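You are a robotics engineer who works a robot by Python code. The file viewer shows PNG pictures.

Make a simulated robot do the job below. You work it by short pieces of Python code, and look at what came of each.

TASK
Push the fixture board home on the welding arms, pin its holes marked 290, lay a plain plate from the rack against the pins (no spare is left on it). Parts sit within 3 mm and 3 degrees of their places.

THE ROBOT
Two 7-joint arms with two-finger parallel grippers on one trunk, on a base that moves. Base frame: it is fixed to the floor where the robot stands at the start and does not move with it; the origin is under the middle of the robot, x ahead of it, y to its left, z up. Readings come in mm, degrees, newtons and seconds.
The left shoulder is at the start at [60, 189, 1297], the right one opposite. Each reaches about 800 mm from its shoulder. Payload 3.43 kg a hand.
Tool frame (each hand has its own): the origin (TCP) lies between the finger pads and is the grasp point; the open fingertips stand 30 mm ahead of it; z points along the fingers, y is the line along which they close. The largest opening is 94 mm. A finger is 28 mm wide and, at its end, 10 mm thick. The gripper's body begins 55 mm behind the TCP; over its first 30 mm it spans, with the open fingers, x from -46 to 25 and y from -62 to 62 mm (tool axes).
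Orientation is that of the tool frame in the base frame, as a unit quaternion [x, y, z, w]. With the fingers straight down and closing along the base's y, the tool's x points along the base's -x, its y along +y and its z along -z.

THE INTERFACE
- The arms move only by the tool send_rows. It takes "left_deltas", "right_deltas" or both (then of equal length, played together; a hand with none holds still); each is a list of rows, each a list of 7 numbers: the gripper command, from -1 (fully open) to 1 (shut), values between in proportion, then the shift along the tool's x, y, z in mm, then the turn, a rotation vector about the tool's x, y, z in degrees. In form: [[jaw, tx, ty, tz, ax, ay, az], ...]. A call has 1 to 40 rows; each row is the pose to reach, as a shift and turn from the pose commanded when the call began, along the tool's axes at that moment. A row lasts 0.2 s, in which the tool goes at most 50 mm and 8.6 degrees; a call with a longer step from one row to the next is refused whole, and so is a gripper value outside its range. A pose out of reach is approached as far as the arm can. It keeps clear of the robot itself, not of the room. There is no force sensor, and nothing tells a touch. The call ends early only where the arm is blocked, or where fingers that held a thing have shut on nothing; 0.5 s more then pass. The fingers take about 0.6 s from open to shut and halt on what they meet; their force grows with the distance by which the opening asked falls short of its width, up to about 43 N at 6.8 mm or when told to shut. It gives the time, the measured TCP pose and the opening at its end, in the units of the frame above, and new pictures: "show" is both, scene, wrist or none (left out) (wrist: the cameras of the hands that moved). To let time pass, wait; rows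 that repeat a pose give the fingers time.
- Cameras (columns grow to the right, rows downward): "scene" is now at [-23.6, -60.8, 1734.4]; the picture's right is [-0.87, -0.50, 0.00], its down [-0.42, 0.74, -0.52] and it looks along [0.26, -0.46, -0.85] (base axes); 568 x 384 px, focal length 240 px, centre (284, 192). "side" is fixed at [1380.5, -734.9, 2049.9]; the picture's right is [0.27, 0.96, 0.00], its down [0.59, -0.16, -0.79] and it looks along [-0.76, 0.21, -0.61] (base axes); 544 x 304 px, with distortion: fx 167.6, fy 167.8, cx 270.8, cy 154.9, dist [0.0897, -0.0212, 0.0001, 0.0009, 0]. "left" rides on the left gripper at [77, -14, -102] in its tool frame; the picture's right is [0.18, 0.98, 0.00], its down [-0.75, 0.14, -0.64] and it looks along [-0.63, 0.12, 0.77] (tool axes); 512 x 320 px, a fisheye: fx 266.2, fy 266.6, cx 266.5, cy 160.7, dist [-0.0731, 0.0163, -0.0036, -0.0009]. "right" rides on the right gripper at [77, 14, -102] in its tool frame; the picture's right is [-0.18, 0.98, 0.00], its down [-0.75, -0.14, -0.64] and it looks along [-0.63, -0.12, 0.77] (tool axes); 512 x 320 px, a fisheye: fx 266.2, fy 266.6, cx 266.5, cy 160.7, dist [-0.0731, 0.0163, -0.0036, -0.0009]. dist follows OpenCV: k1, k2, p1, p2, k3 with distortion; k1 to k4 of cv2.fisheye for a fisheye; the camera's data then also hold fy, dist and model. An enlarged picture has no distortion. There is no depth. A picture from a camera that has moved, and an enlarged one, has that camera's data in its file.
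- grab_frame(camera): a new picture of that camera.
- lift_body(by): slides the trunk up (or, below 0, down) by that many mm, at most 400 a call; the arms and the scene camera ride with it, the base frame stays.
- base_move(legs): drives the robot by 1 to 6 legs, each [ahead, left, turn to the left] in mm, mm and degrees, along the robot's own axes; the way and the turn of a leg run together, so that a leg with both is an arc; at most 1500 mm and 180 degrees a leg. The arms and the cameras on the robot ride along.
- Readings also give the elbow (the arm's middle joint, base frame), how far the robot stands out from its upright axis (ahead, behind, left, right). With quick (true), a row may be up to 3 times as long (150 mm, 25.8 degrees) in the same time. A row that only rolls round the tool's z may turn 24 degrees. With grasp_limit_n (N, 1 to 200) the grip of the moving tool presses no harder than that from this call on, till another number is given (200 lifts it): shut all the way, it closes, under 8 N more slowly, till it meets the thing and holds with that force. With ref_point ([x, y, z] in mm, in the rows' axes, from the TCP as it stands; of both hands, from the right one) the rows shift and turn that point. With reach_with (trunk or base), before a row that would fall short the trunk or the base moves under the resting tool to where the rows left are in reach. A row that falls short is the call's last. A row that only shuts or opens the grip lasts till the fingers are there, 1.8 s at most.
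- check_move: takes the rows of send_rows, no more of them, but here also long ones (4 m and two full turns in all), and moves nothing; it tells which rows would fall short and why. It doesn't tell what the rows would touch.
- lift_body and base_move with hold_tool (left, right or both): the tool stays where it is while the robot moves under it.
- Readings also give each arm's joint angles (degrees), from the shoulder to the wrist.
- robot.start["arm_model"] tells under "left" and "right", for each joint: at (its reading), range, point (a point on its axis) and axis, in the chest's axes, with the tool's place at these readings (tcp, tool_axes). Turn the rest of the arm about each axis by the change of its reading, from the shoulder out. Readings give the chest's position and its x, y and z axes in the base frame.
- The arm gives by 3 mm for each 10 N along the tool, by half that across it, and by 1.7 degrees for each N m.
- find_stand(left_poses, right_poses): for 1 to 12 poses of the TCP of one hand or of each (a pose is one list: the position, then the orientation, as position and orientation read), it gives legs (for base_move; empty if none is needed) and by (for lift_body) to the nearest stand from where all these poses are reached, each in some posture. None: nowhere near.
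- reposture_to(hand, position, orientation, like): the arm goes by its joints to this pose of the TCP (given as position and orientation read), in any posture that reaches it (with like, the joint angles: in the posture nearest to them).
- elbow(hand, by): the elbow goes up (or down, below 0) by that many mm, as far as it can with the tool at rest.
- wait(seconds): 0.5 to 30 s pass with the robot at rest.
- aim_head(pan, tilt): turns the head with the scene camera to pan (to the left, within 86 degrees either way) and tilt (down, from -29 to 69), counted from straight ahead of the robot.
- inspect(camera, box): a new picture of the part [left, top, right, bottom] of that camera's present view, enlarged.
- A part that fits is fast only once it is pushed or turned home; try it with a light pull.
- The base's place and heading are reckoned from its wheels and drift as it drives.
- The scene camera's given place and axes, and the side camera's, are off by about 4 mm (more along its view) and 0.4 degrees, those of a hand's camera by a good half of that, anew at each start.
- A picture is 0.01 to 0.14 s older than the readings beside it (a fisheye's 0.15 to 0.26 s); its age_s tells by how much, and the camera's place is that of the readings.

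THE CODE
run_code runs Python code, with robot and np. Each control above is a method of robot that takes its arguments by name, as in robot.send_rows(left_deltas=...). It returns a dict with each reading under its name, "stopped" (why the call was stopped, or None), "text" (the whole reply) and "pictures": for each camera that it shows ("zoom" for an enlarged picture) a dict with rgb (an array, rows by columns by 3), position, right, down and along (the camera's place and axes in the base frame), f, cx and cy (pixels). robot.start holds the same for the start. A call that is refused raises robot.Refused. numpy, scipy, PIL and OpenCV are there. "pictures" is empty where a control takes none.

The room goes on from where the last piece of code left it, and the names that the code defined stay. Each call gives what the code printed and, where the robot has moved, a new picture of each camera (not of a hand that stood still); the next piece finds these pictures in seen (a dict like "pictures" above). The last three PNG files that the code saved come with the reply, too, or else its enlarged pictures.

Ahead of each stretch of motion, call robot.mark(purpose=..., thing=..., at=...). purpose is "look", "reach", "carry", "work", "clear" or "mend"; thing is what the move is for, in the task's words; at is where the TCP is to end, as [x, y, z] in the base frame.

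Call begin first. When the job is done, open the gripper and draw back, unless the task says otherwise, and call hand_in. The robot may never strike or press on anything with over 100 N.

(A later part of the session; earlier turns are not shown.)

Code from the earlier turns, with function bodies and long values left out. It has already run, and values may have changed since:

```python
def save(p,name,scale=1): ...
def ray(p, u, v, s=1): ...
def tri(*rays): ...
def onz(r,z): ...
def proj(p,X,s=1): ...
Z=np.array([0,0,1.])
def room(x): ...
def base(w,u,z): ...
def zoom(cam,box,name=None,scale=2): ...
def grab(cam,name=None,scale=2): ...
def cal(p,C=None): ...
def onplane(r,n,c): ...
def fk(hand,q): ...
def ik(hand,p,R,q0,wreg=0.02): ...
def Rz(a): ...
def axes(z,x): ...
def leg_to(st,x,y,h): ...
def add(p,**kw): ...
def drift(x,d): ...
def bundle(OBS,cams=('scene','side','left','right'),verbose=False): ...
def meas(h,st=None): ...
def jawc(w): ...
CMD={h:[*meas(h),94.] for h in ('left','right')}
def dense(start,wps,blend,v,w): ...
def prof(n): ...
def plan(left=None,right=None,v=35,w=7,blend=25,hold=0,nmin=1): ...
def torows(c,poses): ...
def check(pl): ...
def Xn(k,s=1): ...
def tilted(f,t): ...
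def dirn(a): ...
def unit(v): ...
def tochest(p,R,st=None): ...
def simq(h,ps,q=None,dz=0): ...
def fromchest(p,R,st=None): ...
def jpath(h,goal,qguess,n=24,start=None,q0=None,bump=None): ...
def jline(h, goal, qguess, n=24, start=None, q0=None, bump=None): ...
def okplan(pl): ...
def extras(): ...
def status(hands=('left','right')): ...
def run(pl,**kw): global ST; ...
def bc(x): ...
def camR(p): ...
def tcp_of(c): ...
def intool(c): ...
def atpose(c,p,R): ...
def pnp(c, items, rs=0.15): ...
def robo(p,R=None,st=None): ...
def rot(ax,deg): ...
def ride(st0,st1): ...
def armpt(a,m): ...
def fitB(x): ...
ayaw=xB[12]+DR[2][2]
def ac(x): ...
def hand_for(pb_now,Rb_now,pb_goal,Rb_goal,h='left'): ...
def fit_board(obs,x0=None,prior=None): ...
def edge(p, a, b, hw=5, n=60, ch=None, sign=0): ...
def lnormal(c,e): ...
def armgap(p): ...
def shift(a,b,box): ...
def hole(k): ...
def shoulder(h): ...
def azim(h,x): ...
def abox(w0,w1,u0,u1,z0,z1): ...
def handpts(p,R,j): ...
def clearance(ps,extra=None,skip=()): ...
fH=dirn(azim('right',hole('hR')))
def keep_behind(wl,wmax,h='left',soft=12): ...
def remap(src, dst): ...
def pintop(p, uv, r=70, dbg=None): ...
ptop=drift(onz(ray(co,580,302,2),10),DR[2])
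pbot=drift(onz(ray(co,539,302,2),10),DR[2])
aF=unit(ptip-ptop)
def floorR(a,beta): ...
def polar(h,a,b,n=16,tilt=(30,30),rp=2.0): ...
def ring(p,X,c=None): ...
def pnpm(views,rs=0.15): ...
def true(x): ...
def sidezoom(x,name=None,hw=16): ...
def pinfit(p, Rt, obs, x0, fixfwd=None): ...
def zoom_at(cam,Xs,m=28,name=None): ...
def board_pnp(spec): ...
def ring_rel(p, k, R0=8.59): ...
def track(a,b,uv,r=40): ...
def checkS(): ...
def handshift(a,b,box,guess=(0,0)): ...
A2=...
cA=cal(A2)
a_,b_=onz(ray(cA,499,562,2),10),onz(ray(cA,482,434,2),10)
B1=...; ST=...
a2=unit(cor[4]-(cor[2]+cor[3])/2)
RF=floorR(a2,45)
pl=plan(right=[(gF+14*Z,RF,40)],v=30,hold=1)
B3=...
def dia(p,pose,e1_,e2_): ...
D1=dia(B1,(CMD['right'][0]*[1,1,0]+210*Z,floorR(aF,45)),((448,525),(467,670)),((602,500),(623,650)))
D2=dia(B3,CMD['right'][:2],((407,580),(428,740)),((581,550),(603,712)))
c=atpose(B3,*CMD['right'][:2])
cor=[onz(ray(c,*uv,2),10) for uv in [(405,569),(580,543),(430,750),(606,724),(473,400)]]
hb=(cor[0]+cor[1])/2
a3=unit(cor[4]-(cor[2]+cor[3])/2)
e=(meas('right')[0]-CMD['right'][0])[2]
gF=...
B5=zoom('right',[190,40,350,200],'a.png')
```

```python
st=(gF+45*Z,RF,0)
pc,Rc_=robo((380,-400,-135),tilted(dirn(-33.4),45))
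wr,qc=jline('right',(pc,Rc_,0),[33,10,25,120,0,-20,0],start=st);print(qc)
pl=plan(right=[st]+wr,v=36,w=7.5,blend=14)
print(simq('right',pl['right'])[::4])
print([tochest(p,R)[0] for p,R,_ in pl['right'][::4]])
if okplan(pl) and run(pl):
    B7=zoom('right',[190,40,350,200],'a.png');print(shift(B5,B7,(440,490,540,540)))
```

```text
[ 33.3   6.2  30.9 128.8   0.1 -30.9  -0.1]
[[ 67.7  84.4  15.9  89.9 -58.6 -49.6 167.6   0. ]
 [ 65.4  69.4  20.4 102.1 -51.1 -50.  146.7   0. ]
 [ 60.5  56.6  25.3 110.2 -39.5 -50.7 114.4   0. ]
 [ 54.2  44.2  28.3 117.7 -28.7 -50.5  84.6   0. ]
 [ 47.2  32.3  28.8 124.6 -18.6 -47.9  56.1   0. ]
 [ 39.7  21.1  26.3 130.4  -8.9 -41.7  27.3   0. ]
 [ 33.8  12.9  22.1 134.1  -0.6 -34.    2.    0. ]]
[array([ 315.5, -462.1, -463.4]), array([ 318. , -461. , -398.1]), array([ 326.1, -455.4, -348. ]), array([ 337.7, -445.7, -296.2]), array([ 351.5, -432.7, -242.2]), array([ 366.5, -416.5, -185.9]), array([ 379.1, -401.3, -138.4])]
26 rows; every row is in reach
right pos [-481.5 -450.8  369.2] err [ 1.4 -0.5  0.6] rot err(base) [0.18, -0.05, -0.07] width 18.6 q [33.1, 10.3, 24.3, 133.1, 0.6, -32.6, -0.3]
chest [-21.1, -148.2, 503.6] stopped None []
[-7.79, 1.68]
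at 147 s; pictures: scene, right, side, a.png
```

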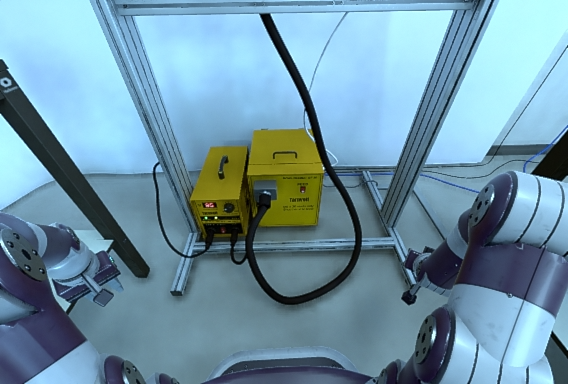

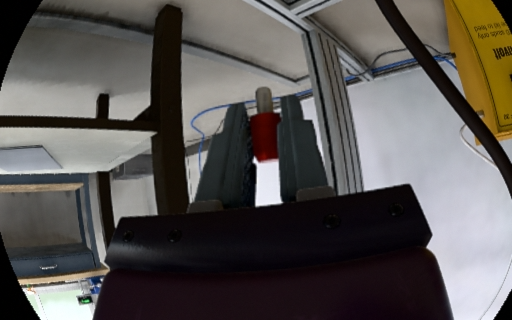

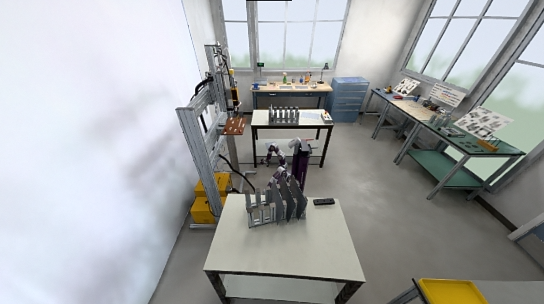

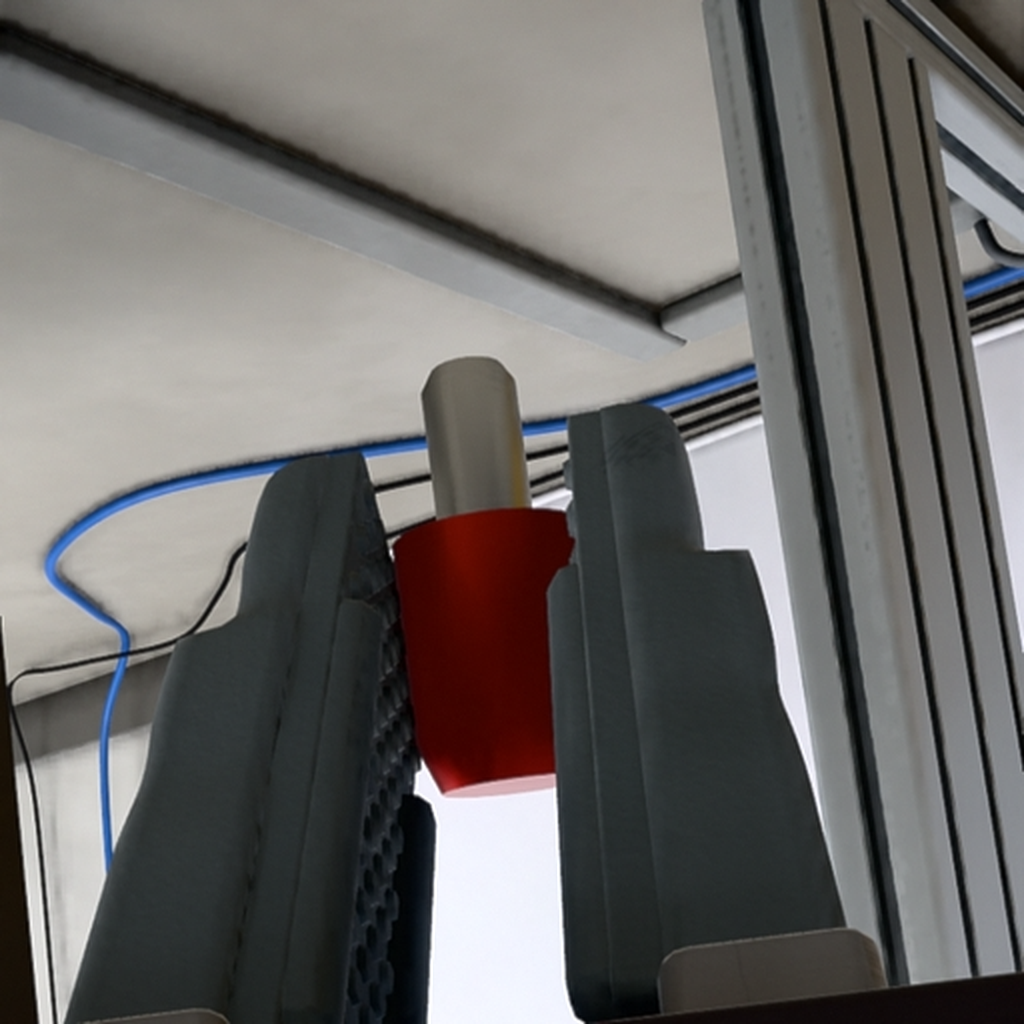

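```python
RH=tilted(fH,45);lH=np.cross(Z,fH)
PIN3=RH.T@(21.3*fH-24.5*Z)+[0,-.6,0]
hov3=hole('hR')-RH@PIN3+38*Z
robot.mark(purpose='mend',thing='fallen first pin to the right 290 hole',at=list(hov3-30*Z))
ok=True
for by in (400,400,100):
    ST=robot.lift_body(by=by)
    for h in CMD: CMD[h][0]=CMD[h][0]+by*Z
    if ST['stopped'] or ST['right_gripper_width']<17: ok=False;break
status()
if ok:
    pl=plan(right=[(hov3-110*fH-40*lH+14*Z,tilted(dirn(ayaw-6),45),0),(hov3,RH,0)],v=32,w=6,blend=25,hold=1)
    clearance(pl['right'],extra=np.array([PIN3-18*RH.T@Z]))
    if okplan(pl):
        run(pl)
        C1=zoom('right',[190,20,350,180],'a.png');C2=sidezoom(hole('hR')+25*Z,'b.png');C3=zoom_at('scene',[hole('hR')+25*Z],m=30,name='c.png')
```

```text
left pos [ 323.9 -527.7 1330. ] err [ 0.3 -3.3  0. ] rot err(base) [-0.04, 0.11, -0.03] width 29.6 q [41.1, -3.4, 24.0, 113.9, 0.4, 35.4, -0.6]
right pos [-481.5 -451.6 1267. ] err [ 1.4 -1.3 -1.6] rot err(base) [0.18, -0.05, -0.07] width 18.6 q [33.0, 12.4, 20.5, 135.4, 0.6, -33.3, -0.2]
chest [-21.6, -150.2, 1400.2] stopped None []
{'board': (16, 13), 'arms': (62, 13), 'legs': (31, 13), 'gun': (21, 13), 'beam': (110, 13)}
15 rows; every row is in reach
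right pos [-336.5 -763.6 1247.8] err [ 2.2 -1.9 -0.8] rot err(base) [-0.21, 0.08, 0.02] width 18.6 q [1.1, 44.2, 9.0, 88.2, 1.4, -6.6, -1.2]
chest [-20.3, -150.7, 1401.3] stopped None []
at 163 s; pictures: scene, right, left, side, a.png, b.png, c.png
```

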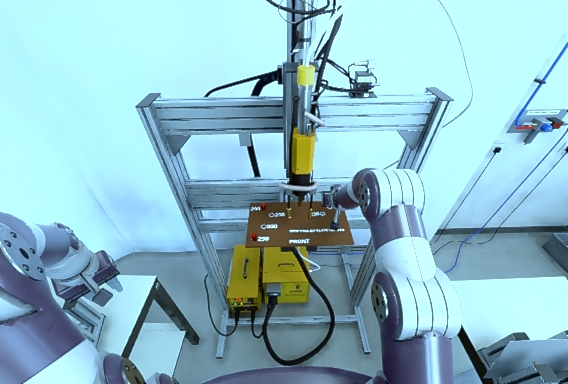

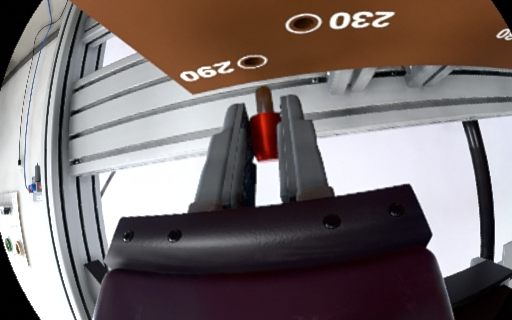

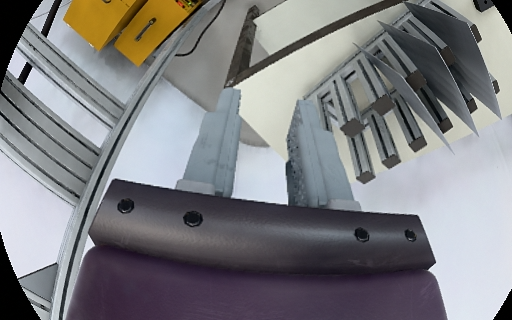

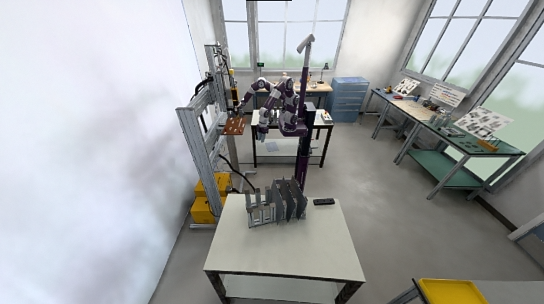

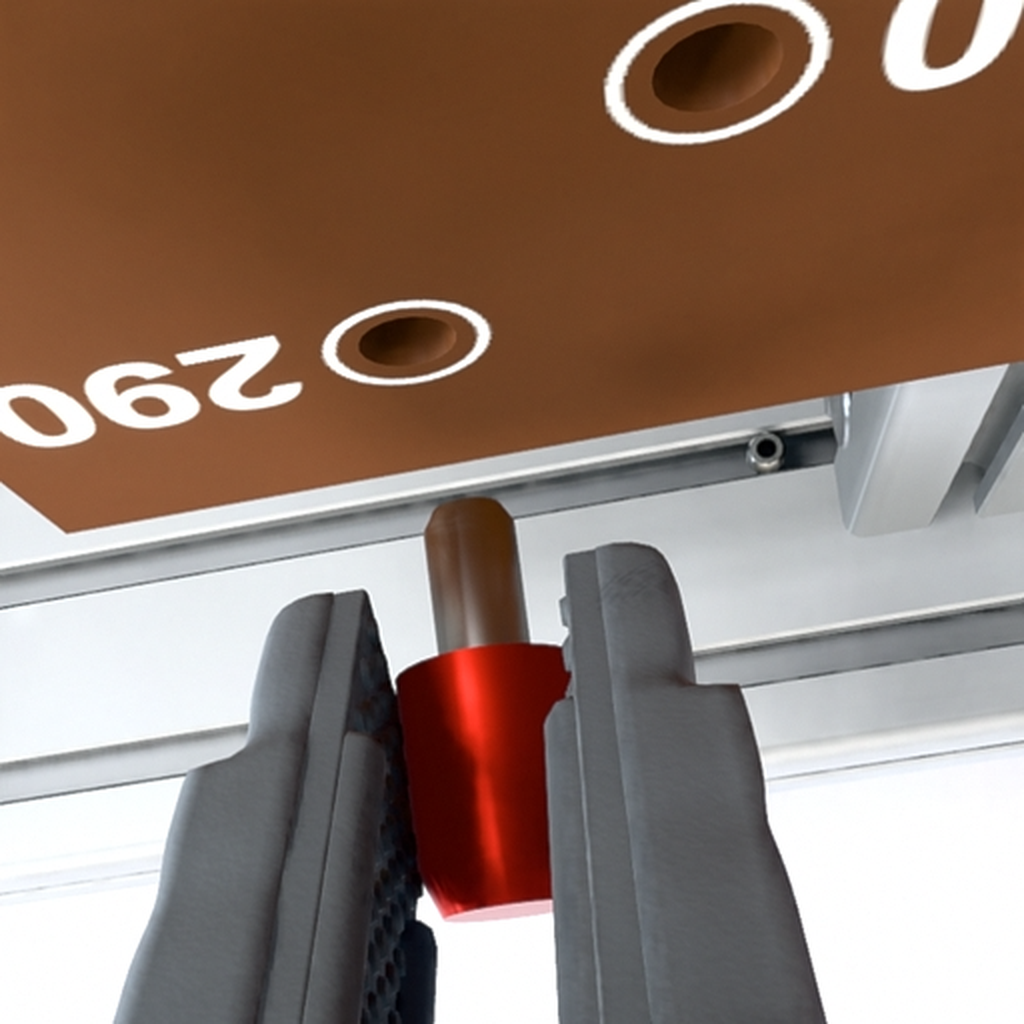

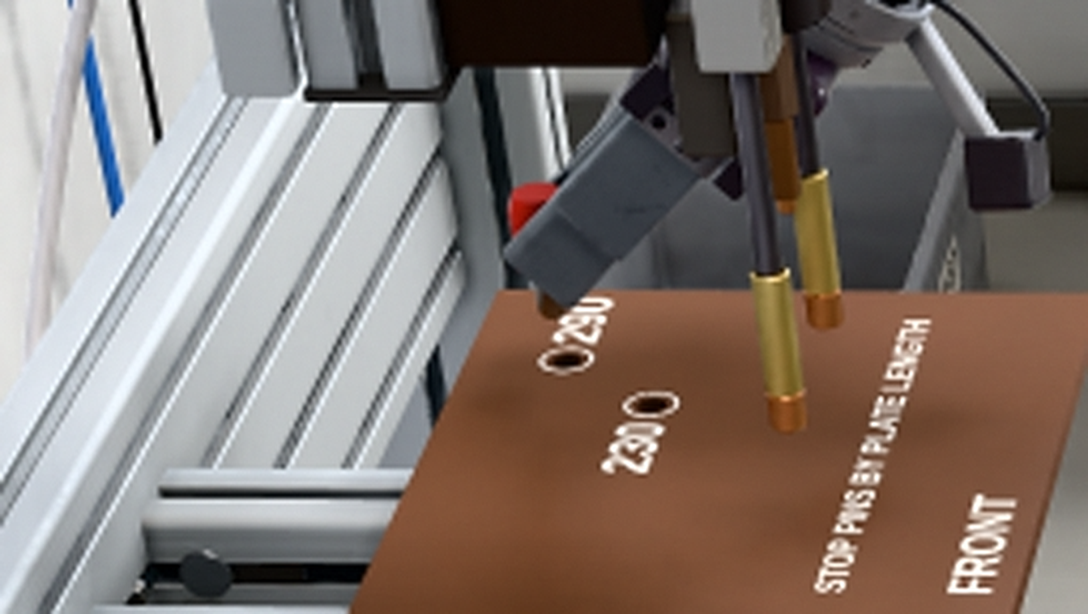

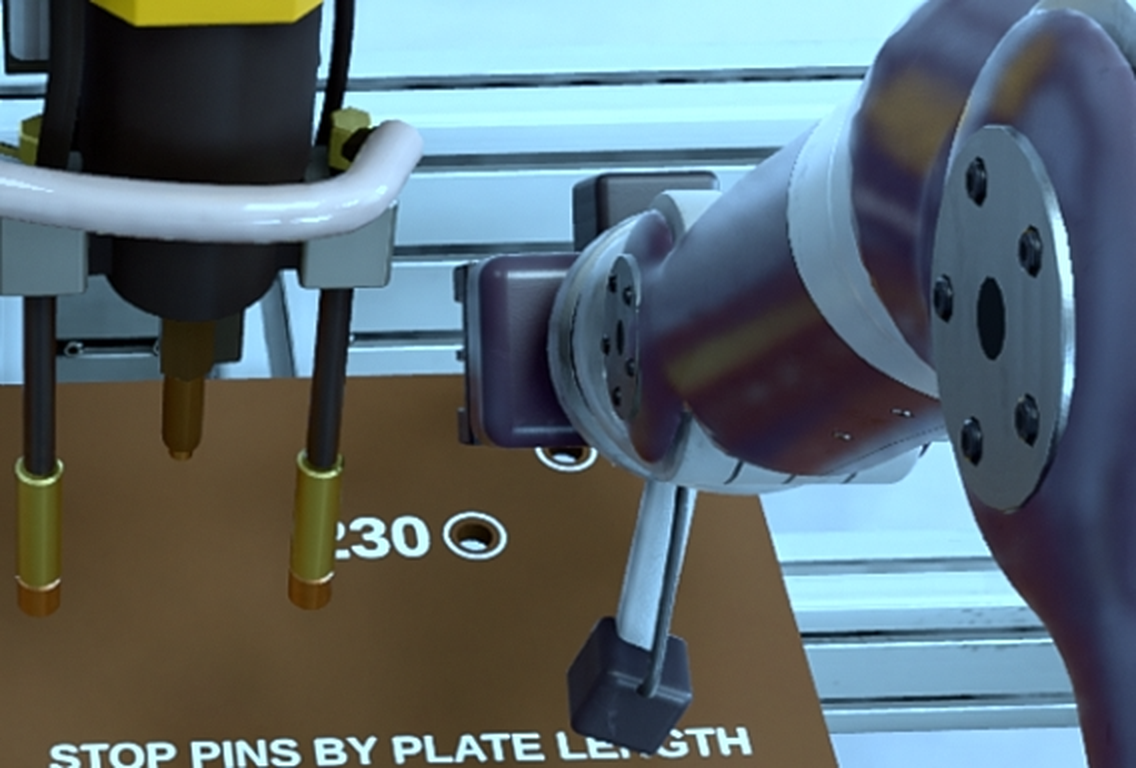

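```python
def measR(p,corner):
    pose=None
    for _ in range(2):
        it=[(hole(k),ring(p,hole(k),atpose(p,*pose) if pose else None)[0]) for k in ('hR','2R')]+[(hole('backR'),corner)]
        pose=pnpm([(p,it)],rs=.1)
    print('ring radii',[round(ring(p,hole(k),atpose(p,*pose))[1],2) for k in ('hR','2R')])
    return pose
pT,RT=measR(C1,(66,533))
c=atpose(C1,pT,RT)
# shank and head silhouettes -> centre plane and distance
for n,eL,eR,r_ in (('shank',((425,545),(437,648)),((516,525),(529,638)),5),):
    nl=lnormal(c,edge(C1,*eL));nr=lnormal(c,edge(C1,*eR));print(n,'dist',r_/np.sin(np.arccos(nl@nr)/2));nm=unit(nl+nr)
X=pT+RT@PIN3;print('model dist',np.linalg.norm((X-c['position'])[:2]))
tip=X-16*Z;off=-((tip-c['position'])@nm)/(lH@nm);print('lateral fix',off)
PIN3=PIN3+RT.T@lH*off
d=hole('hR')-(pT+RT@PIN3);print('fwd %.2f left %.2f z %.2f'%(d@fH,d@lH,d[2]))
X=pT+RT@PIN3;cs=cal(C2)
print('side: hole',proj(cs,true(hole('hR')),2),'tip',proj(cs,true(X-16*Z),2),'top',proj(cs,true(X+26*Z),2))
print('hand: foot near',proj(c,X-10*fH,2),'tip near',proj(c,X-18*Z-3.5*fH,2),'top near',proj(c,X+26*Z-8*fH,2))
save(C2['rgb'][85:195,235:315],'a.png',8)
```

```text
pnp res [ 0.8 -0.9 -0.8 -0.4  0.3  1.9] [0.79, 2.56, 0.97, -0.02, 0.05, 0.03]
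pnp res [ 0.8 -0.9 -0.8 -0.4  0.3  1.9] [0.79, 2.57, 0.98, -0.02, 0.05, 0.03]
ring radii [np.float64(8.52), np.float64(8.54)]
shank dist 147.84098438074597
model dist 149.34696100284825
lateral fix -0.03219817692270309
fwd 1.22 left -4.18 z -36.83
side: hole [565.2 359.2] tip [557.5 308.3] top [539.4 192.2]
hand: foot near [472.5 635. ] tip near [459.6 485.4] top near [508.8 895.2]
at 163 s; pictures: a.png
```

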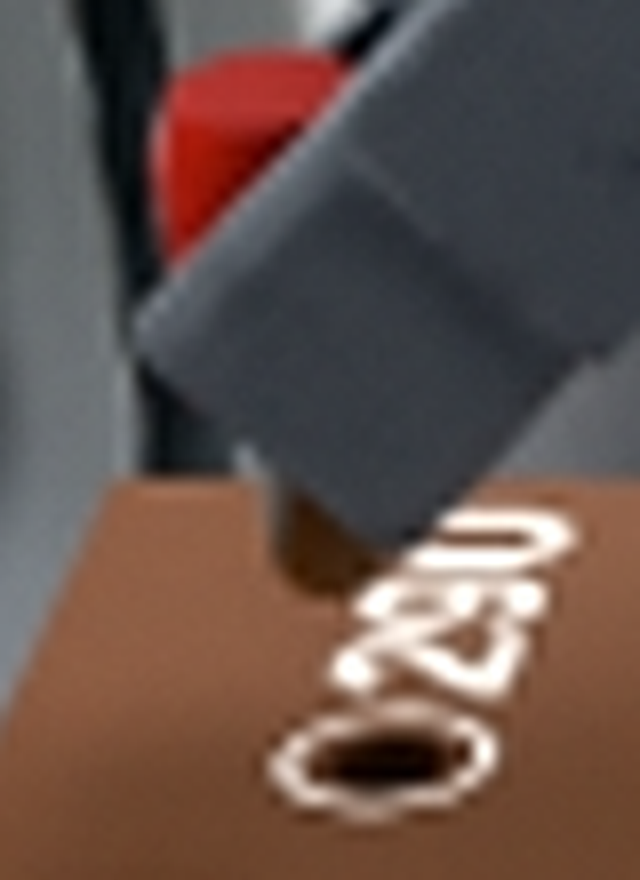

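```python
PIN3=PIN3+RT.T@(1.8*fH+0.4*Z)
d=hole('hR')-(pT+RT@PIN3);seat3=CMD['right'][0]+d
run(plan(right=[(seat3+20.5*Z,RH,0)],v=7,hold=1))
C4=zoom('right',[190,20,350,180],'a.png');C5=sidezoom(hole('hR')+25*Z);save(C5['rgb'][85:195,235:315],'b.png',8)
pT,RT=measR(C4,proj(atpose(C4,pT+d+20.5*Z,RT),hole('backR'),2))
d=hole('hR')-(pT+RT@PIN3);print('fwd %.2f left %.2f z %.2f'%(d@fH,d@lH,d[2]))
print('side if centred: tip',(proj(cs,true(hole('hR')+5*Z),2)+[1,.8]-[470,170])*4,'top',(proj(cs,true(hole('hR')+46.5*Z),2)+[1,.8]-[470,170])*4)
```

```text
right pos [-341.5 -760.1 1230.6] err [ 1.1  0.2 -1.2] rot err(base) [-0.22, 0.02, -0.13] width 18.6 q [1.8, 45.8, 9.9, 87.8, -2.2, -8.7, 1.9]
chest [-20.3, -150.8, 1401.3] stopped None []
pnp res [-2.8 -1.1 -0.4 -2.3  4.2  5.3] [1.44, 3.52, -1.23, -0.07, 0.16, 0.11]
pnp res [-2.8 -1.1 -0.4 -2.4  4.2  5.3] [1.44, 3.53, -1.22, -0.07, 0.16, 0.11]
ring radii [np.float64(8.46), np.float64(8.45)]
fwd 0.06 left 0.62 z -19.51
side if centred: tip [376.2 706.3] top [305.5 252.4]
at 165 s; pictures: scene, right, side, a.png, b.png
```

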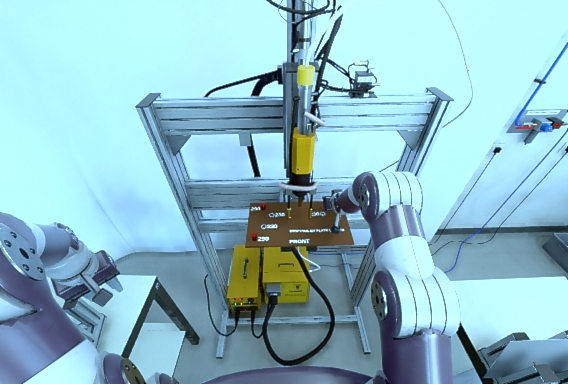

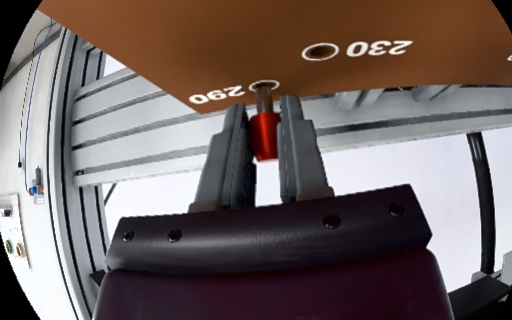

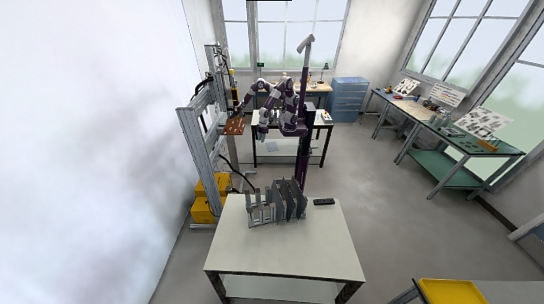

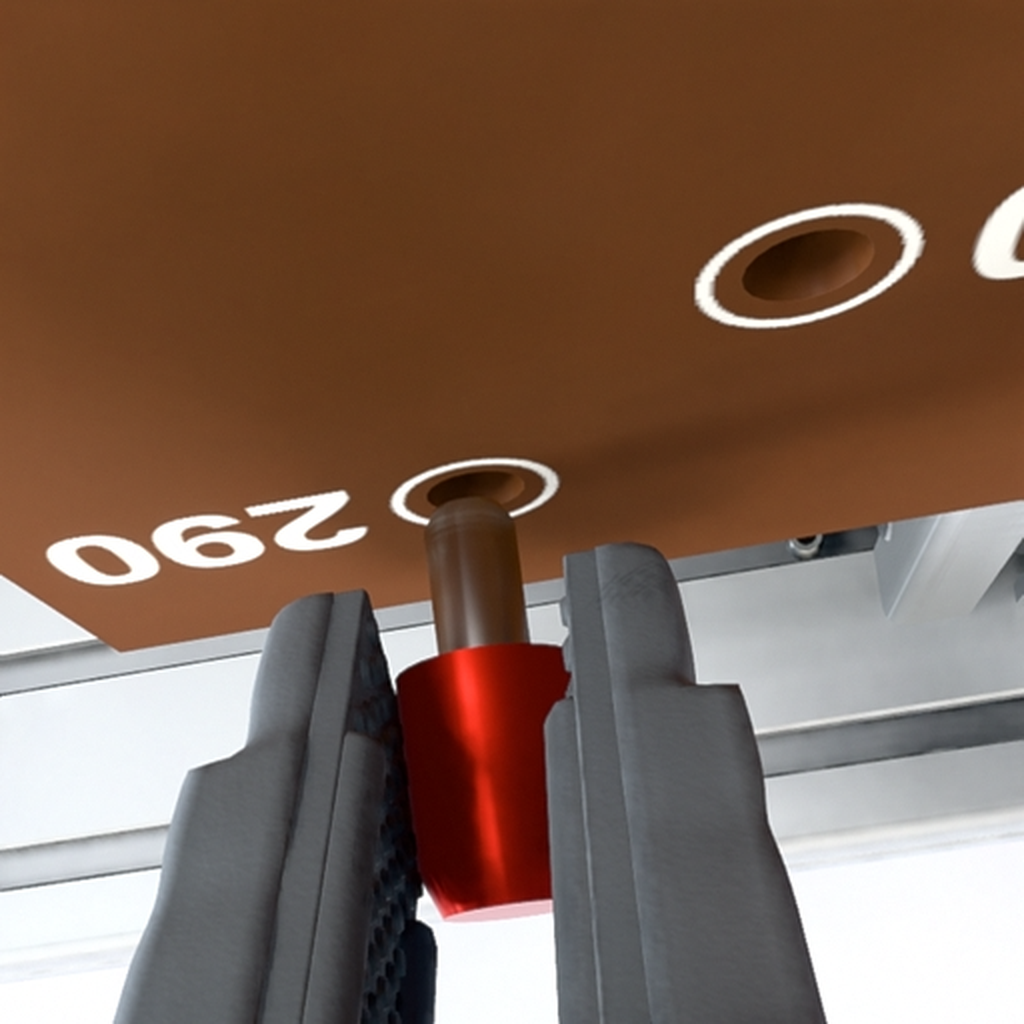

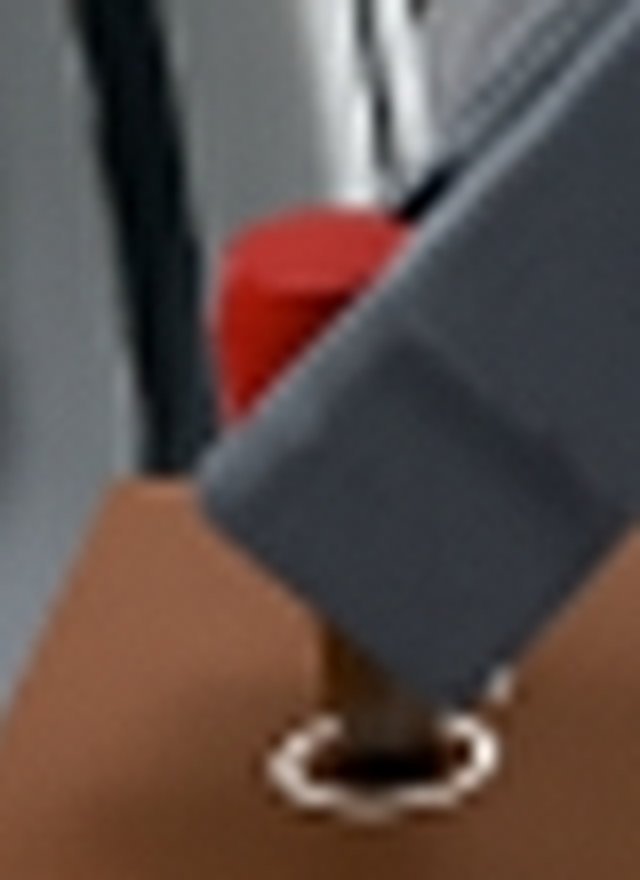

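```python
c1=CMD['right'][0]+0.5*fH+0.8*lH
robot.mark(purpose='work',thing='set the first pin in the right 290 hole and press it home',at=list(c1-12*Z))
run({'right':[(c1-k*Z,RH,0) for k in (0.5,2.5,4.5,6.5)]})
C6=sidezoom(hole('hR')+25*Z);HB3=(560,170,650,250);BB3=(590,380,960,600)
dn=handshift(C5,C6,HB3)[1]/2.75;sb=shift(C5,C6,BB3);print('went down',dn,'board',sb)
if dn>5.5 and np.abs(sb).max()<.6:
    run({'right':[(c1-k*Z,RH,0) for k in (9.5,12)]})
    C7=zoom('right',[190,20,350,180],'a.png');C6=sidezoom(hole('hR')+25*Z)
    dn=handshift(C5,C6,HB3)[1]/2.75;sb=shift(C5,C6,BB3);print('went down',dn,'board',sb)
    if dn>10.5 and np.abs(sb).max()<.6:
        run({'right':[(c1-12*Z,RH,25)]*2})
C8=zoom('right',[190,20,350,180],'b.png');C9=sidezoom(hole('hR')+25*Z,'c.png')
```

```text
right pos [-339.5 -763.5 1224.8] err [ 2.5 -2.5 -0.5] rot err(base) [-0.22, 0.02, -0.13] width 18.6 q [1.6, 46.5, 10.3, 87.4, -1.3, -9.4, 1.1]
chest [-20.5, -150.9, 1401.3] stopped None []
went down 6.323957963423296 board [-0.05, 0.05]
right pos [-340.5 -762.5 1218.7] err [ 1.5 -1.5 -1.1] rot err(base) [-0.05, -0.12, 0.01] width 18.6 q [1.6, 47.0, 10.5, 87.2, -1.6, -10.0, 1.3]
chest [-20.3, -151.0, 1401.3] stopped None []
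went down 12.025795676491477 board [-0.05, 0.03]
right pos [-341.2 -760.6 1218.4] err [ 0.8  0.4 -1.4] rot err(base) [-0.04, 0.03, -0.06] width 24.8 q [1.7, 47.1, 10.5, 87.1, -1.6, -9.8, 1.3]
chest [-20.4, -150.9, 1401.3] stopped None []
at 167 s; pictures: scene, right, side, a.png, b.png, c.png
```

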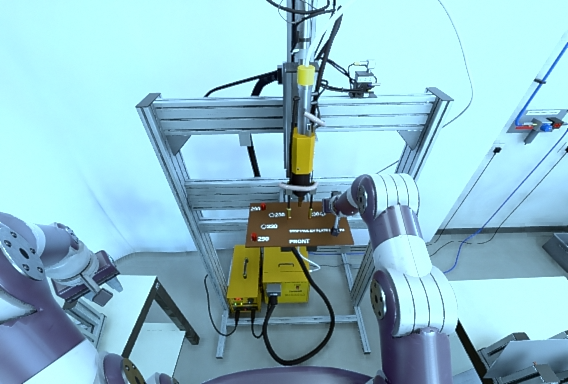

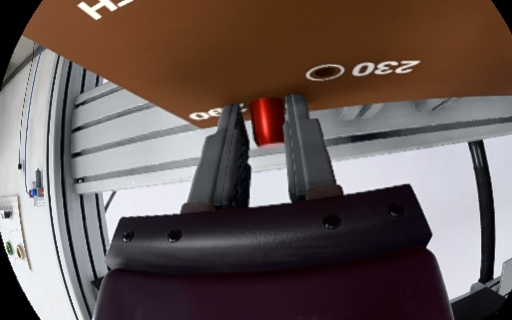

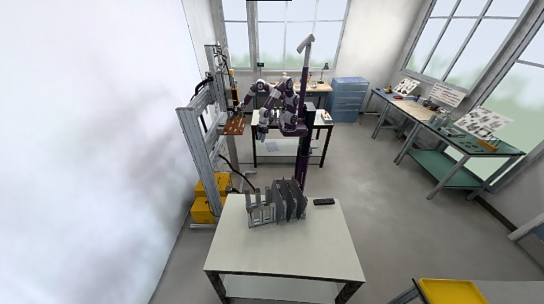

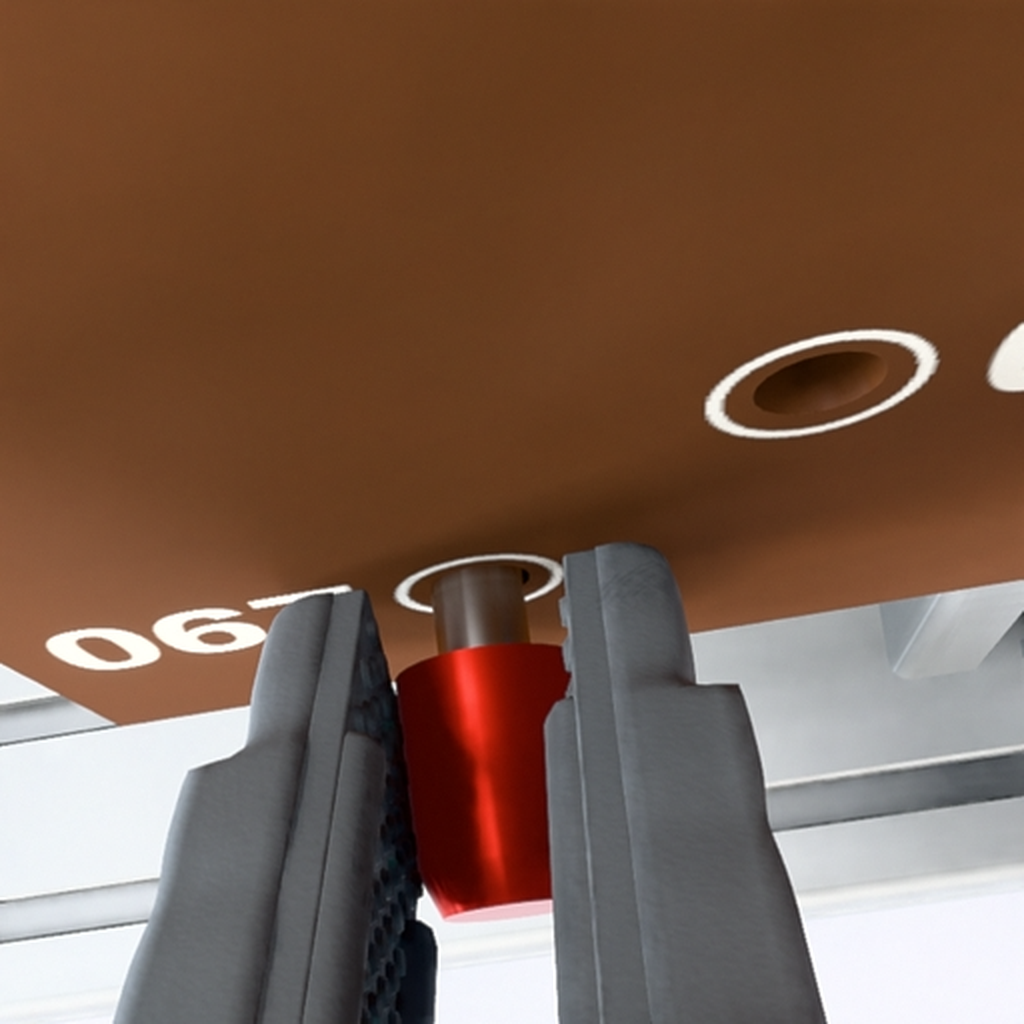

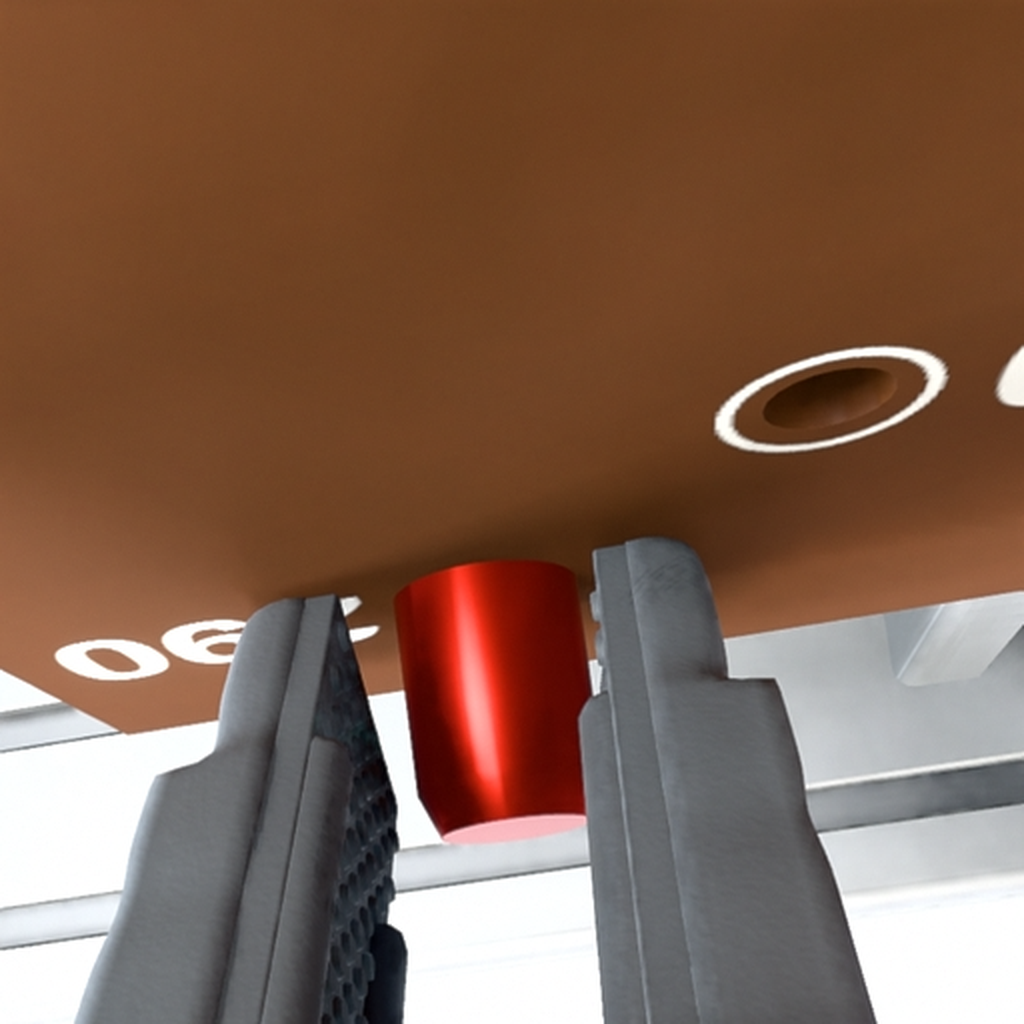

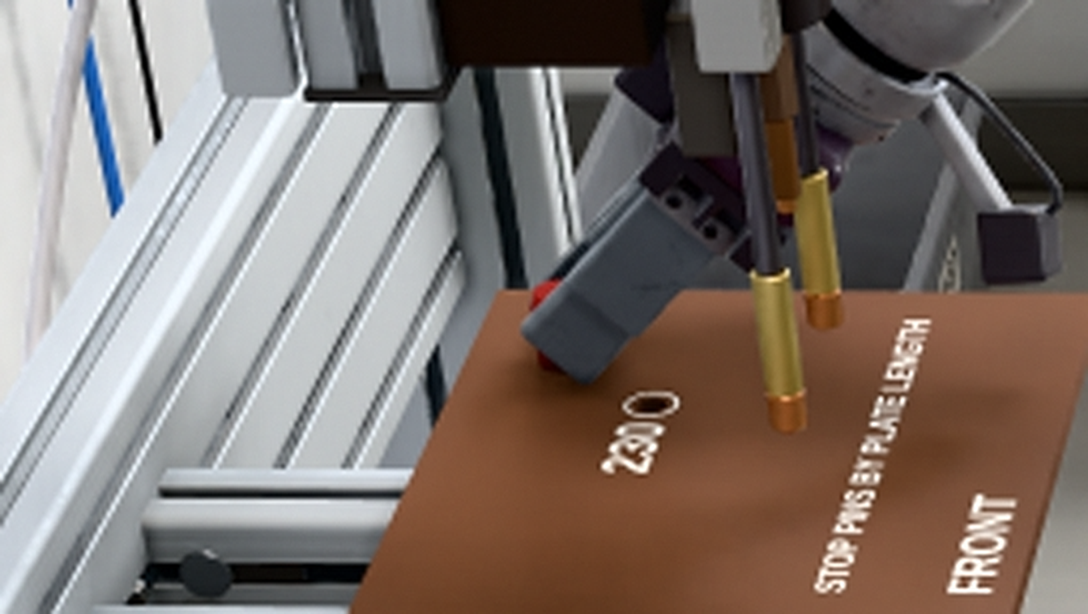

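```python
c2=CMD['right'][0]+7*fH+2*Z+0.7*lH
run({'right':[(c2,RH,25),(c2,RH,0)]})
D1=sidezoom(hole('hR')+25*Z);D1h=zoom('right',[190,20,350,180]);HB4=(560,240,650,320)
run({'right':[(c2-k*Z,RH,0) for k in (1.5,3,3)]})
D2=sidezoom(hole('hR')+25*Z);print('pressed: hand',handshift(D1,D2,HB4)/2.75,'board',shift(C5,D2,BB3))
run({'right':[(c2+k*Z,RH,0) for k in (-1,0.7,0.7)]})
D3=sidezoom(hole('hR')+25*Z);D3h=zoom('right',[190,20,350,180],'a.png');print('pulled: hand',handshift(D1,D3,HB4)/2.75,'board',shift(C5,D3,BB3),'hand picture',shift(D1h,D3h,(10,570,220,680)))
E1=zoom('left',[370,0,512,140],'b.png');E2=zoom('side',[240,170,315,232],'c.png')
```

```text
right pos [-340.8 -768.6 1222.2] err [ 1.9 -0.6  0.4] rot err(base) [0.29, -0.04, -0.13] width 18.8 q [1.6, 48.1, 9.7, 85.2, -1.1, -7.9, 0.9]
chest [-20.3, -150.7, 1401.3] stopped None []
right pos [-340.8 -768.5 1222. ] err [ 1.9 -0.5  3.2] rot err(base) [-0.1, 0.11, -0.08] width 18.8 q [1.6, 48.3, 9.8, 85.1, -1.3, -8.3, 1.0]
chest [-20.2, -149.3, 1401.1] stopped None []
pressed: hand [0.2 0.3] board [-0.1, -0.01]
right pos [-340.9 -768.6 1222.2] err [ 1.8 -0.6 -0.3] rot err(base) [0.11, 0.01, -0.06] width 18.8 q [1.6, 48.1, 9.7, 85.2, -1.4, -7.9, 1.1]
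chest [-20.7, -150.6, 1401.9] stopped None []
pulled: hand [-0.   0.1] board [-0.11, -0.02] hand picture [2.97, -0.55]
at 170 s; pictures: scene, right, side, a.png, b.png, c.png
```

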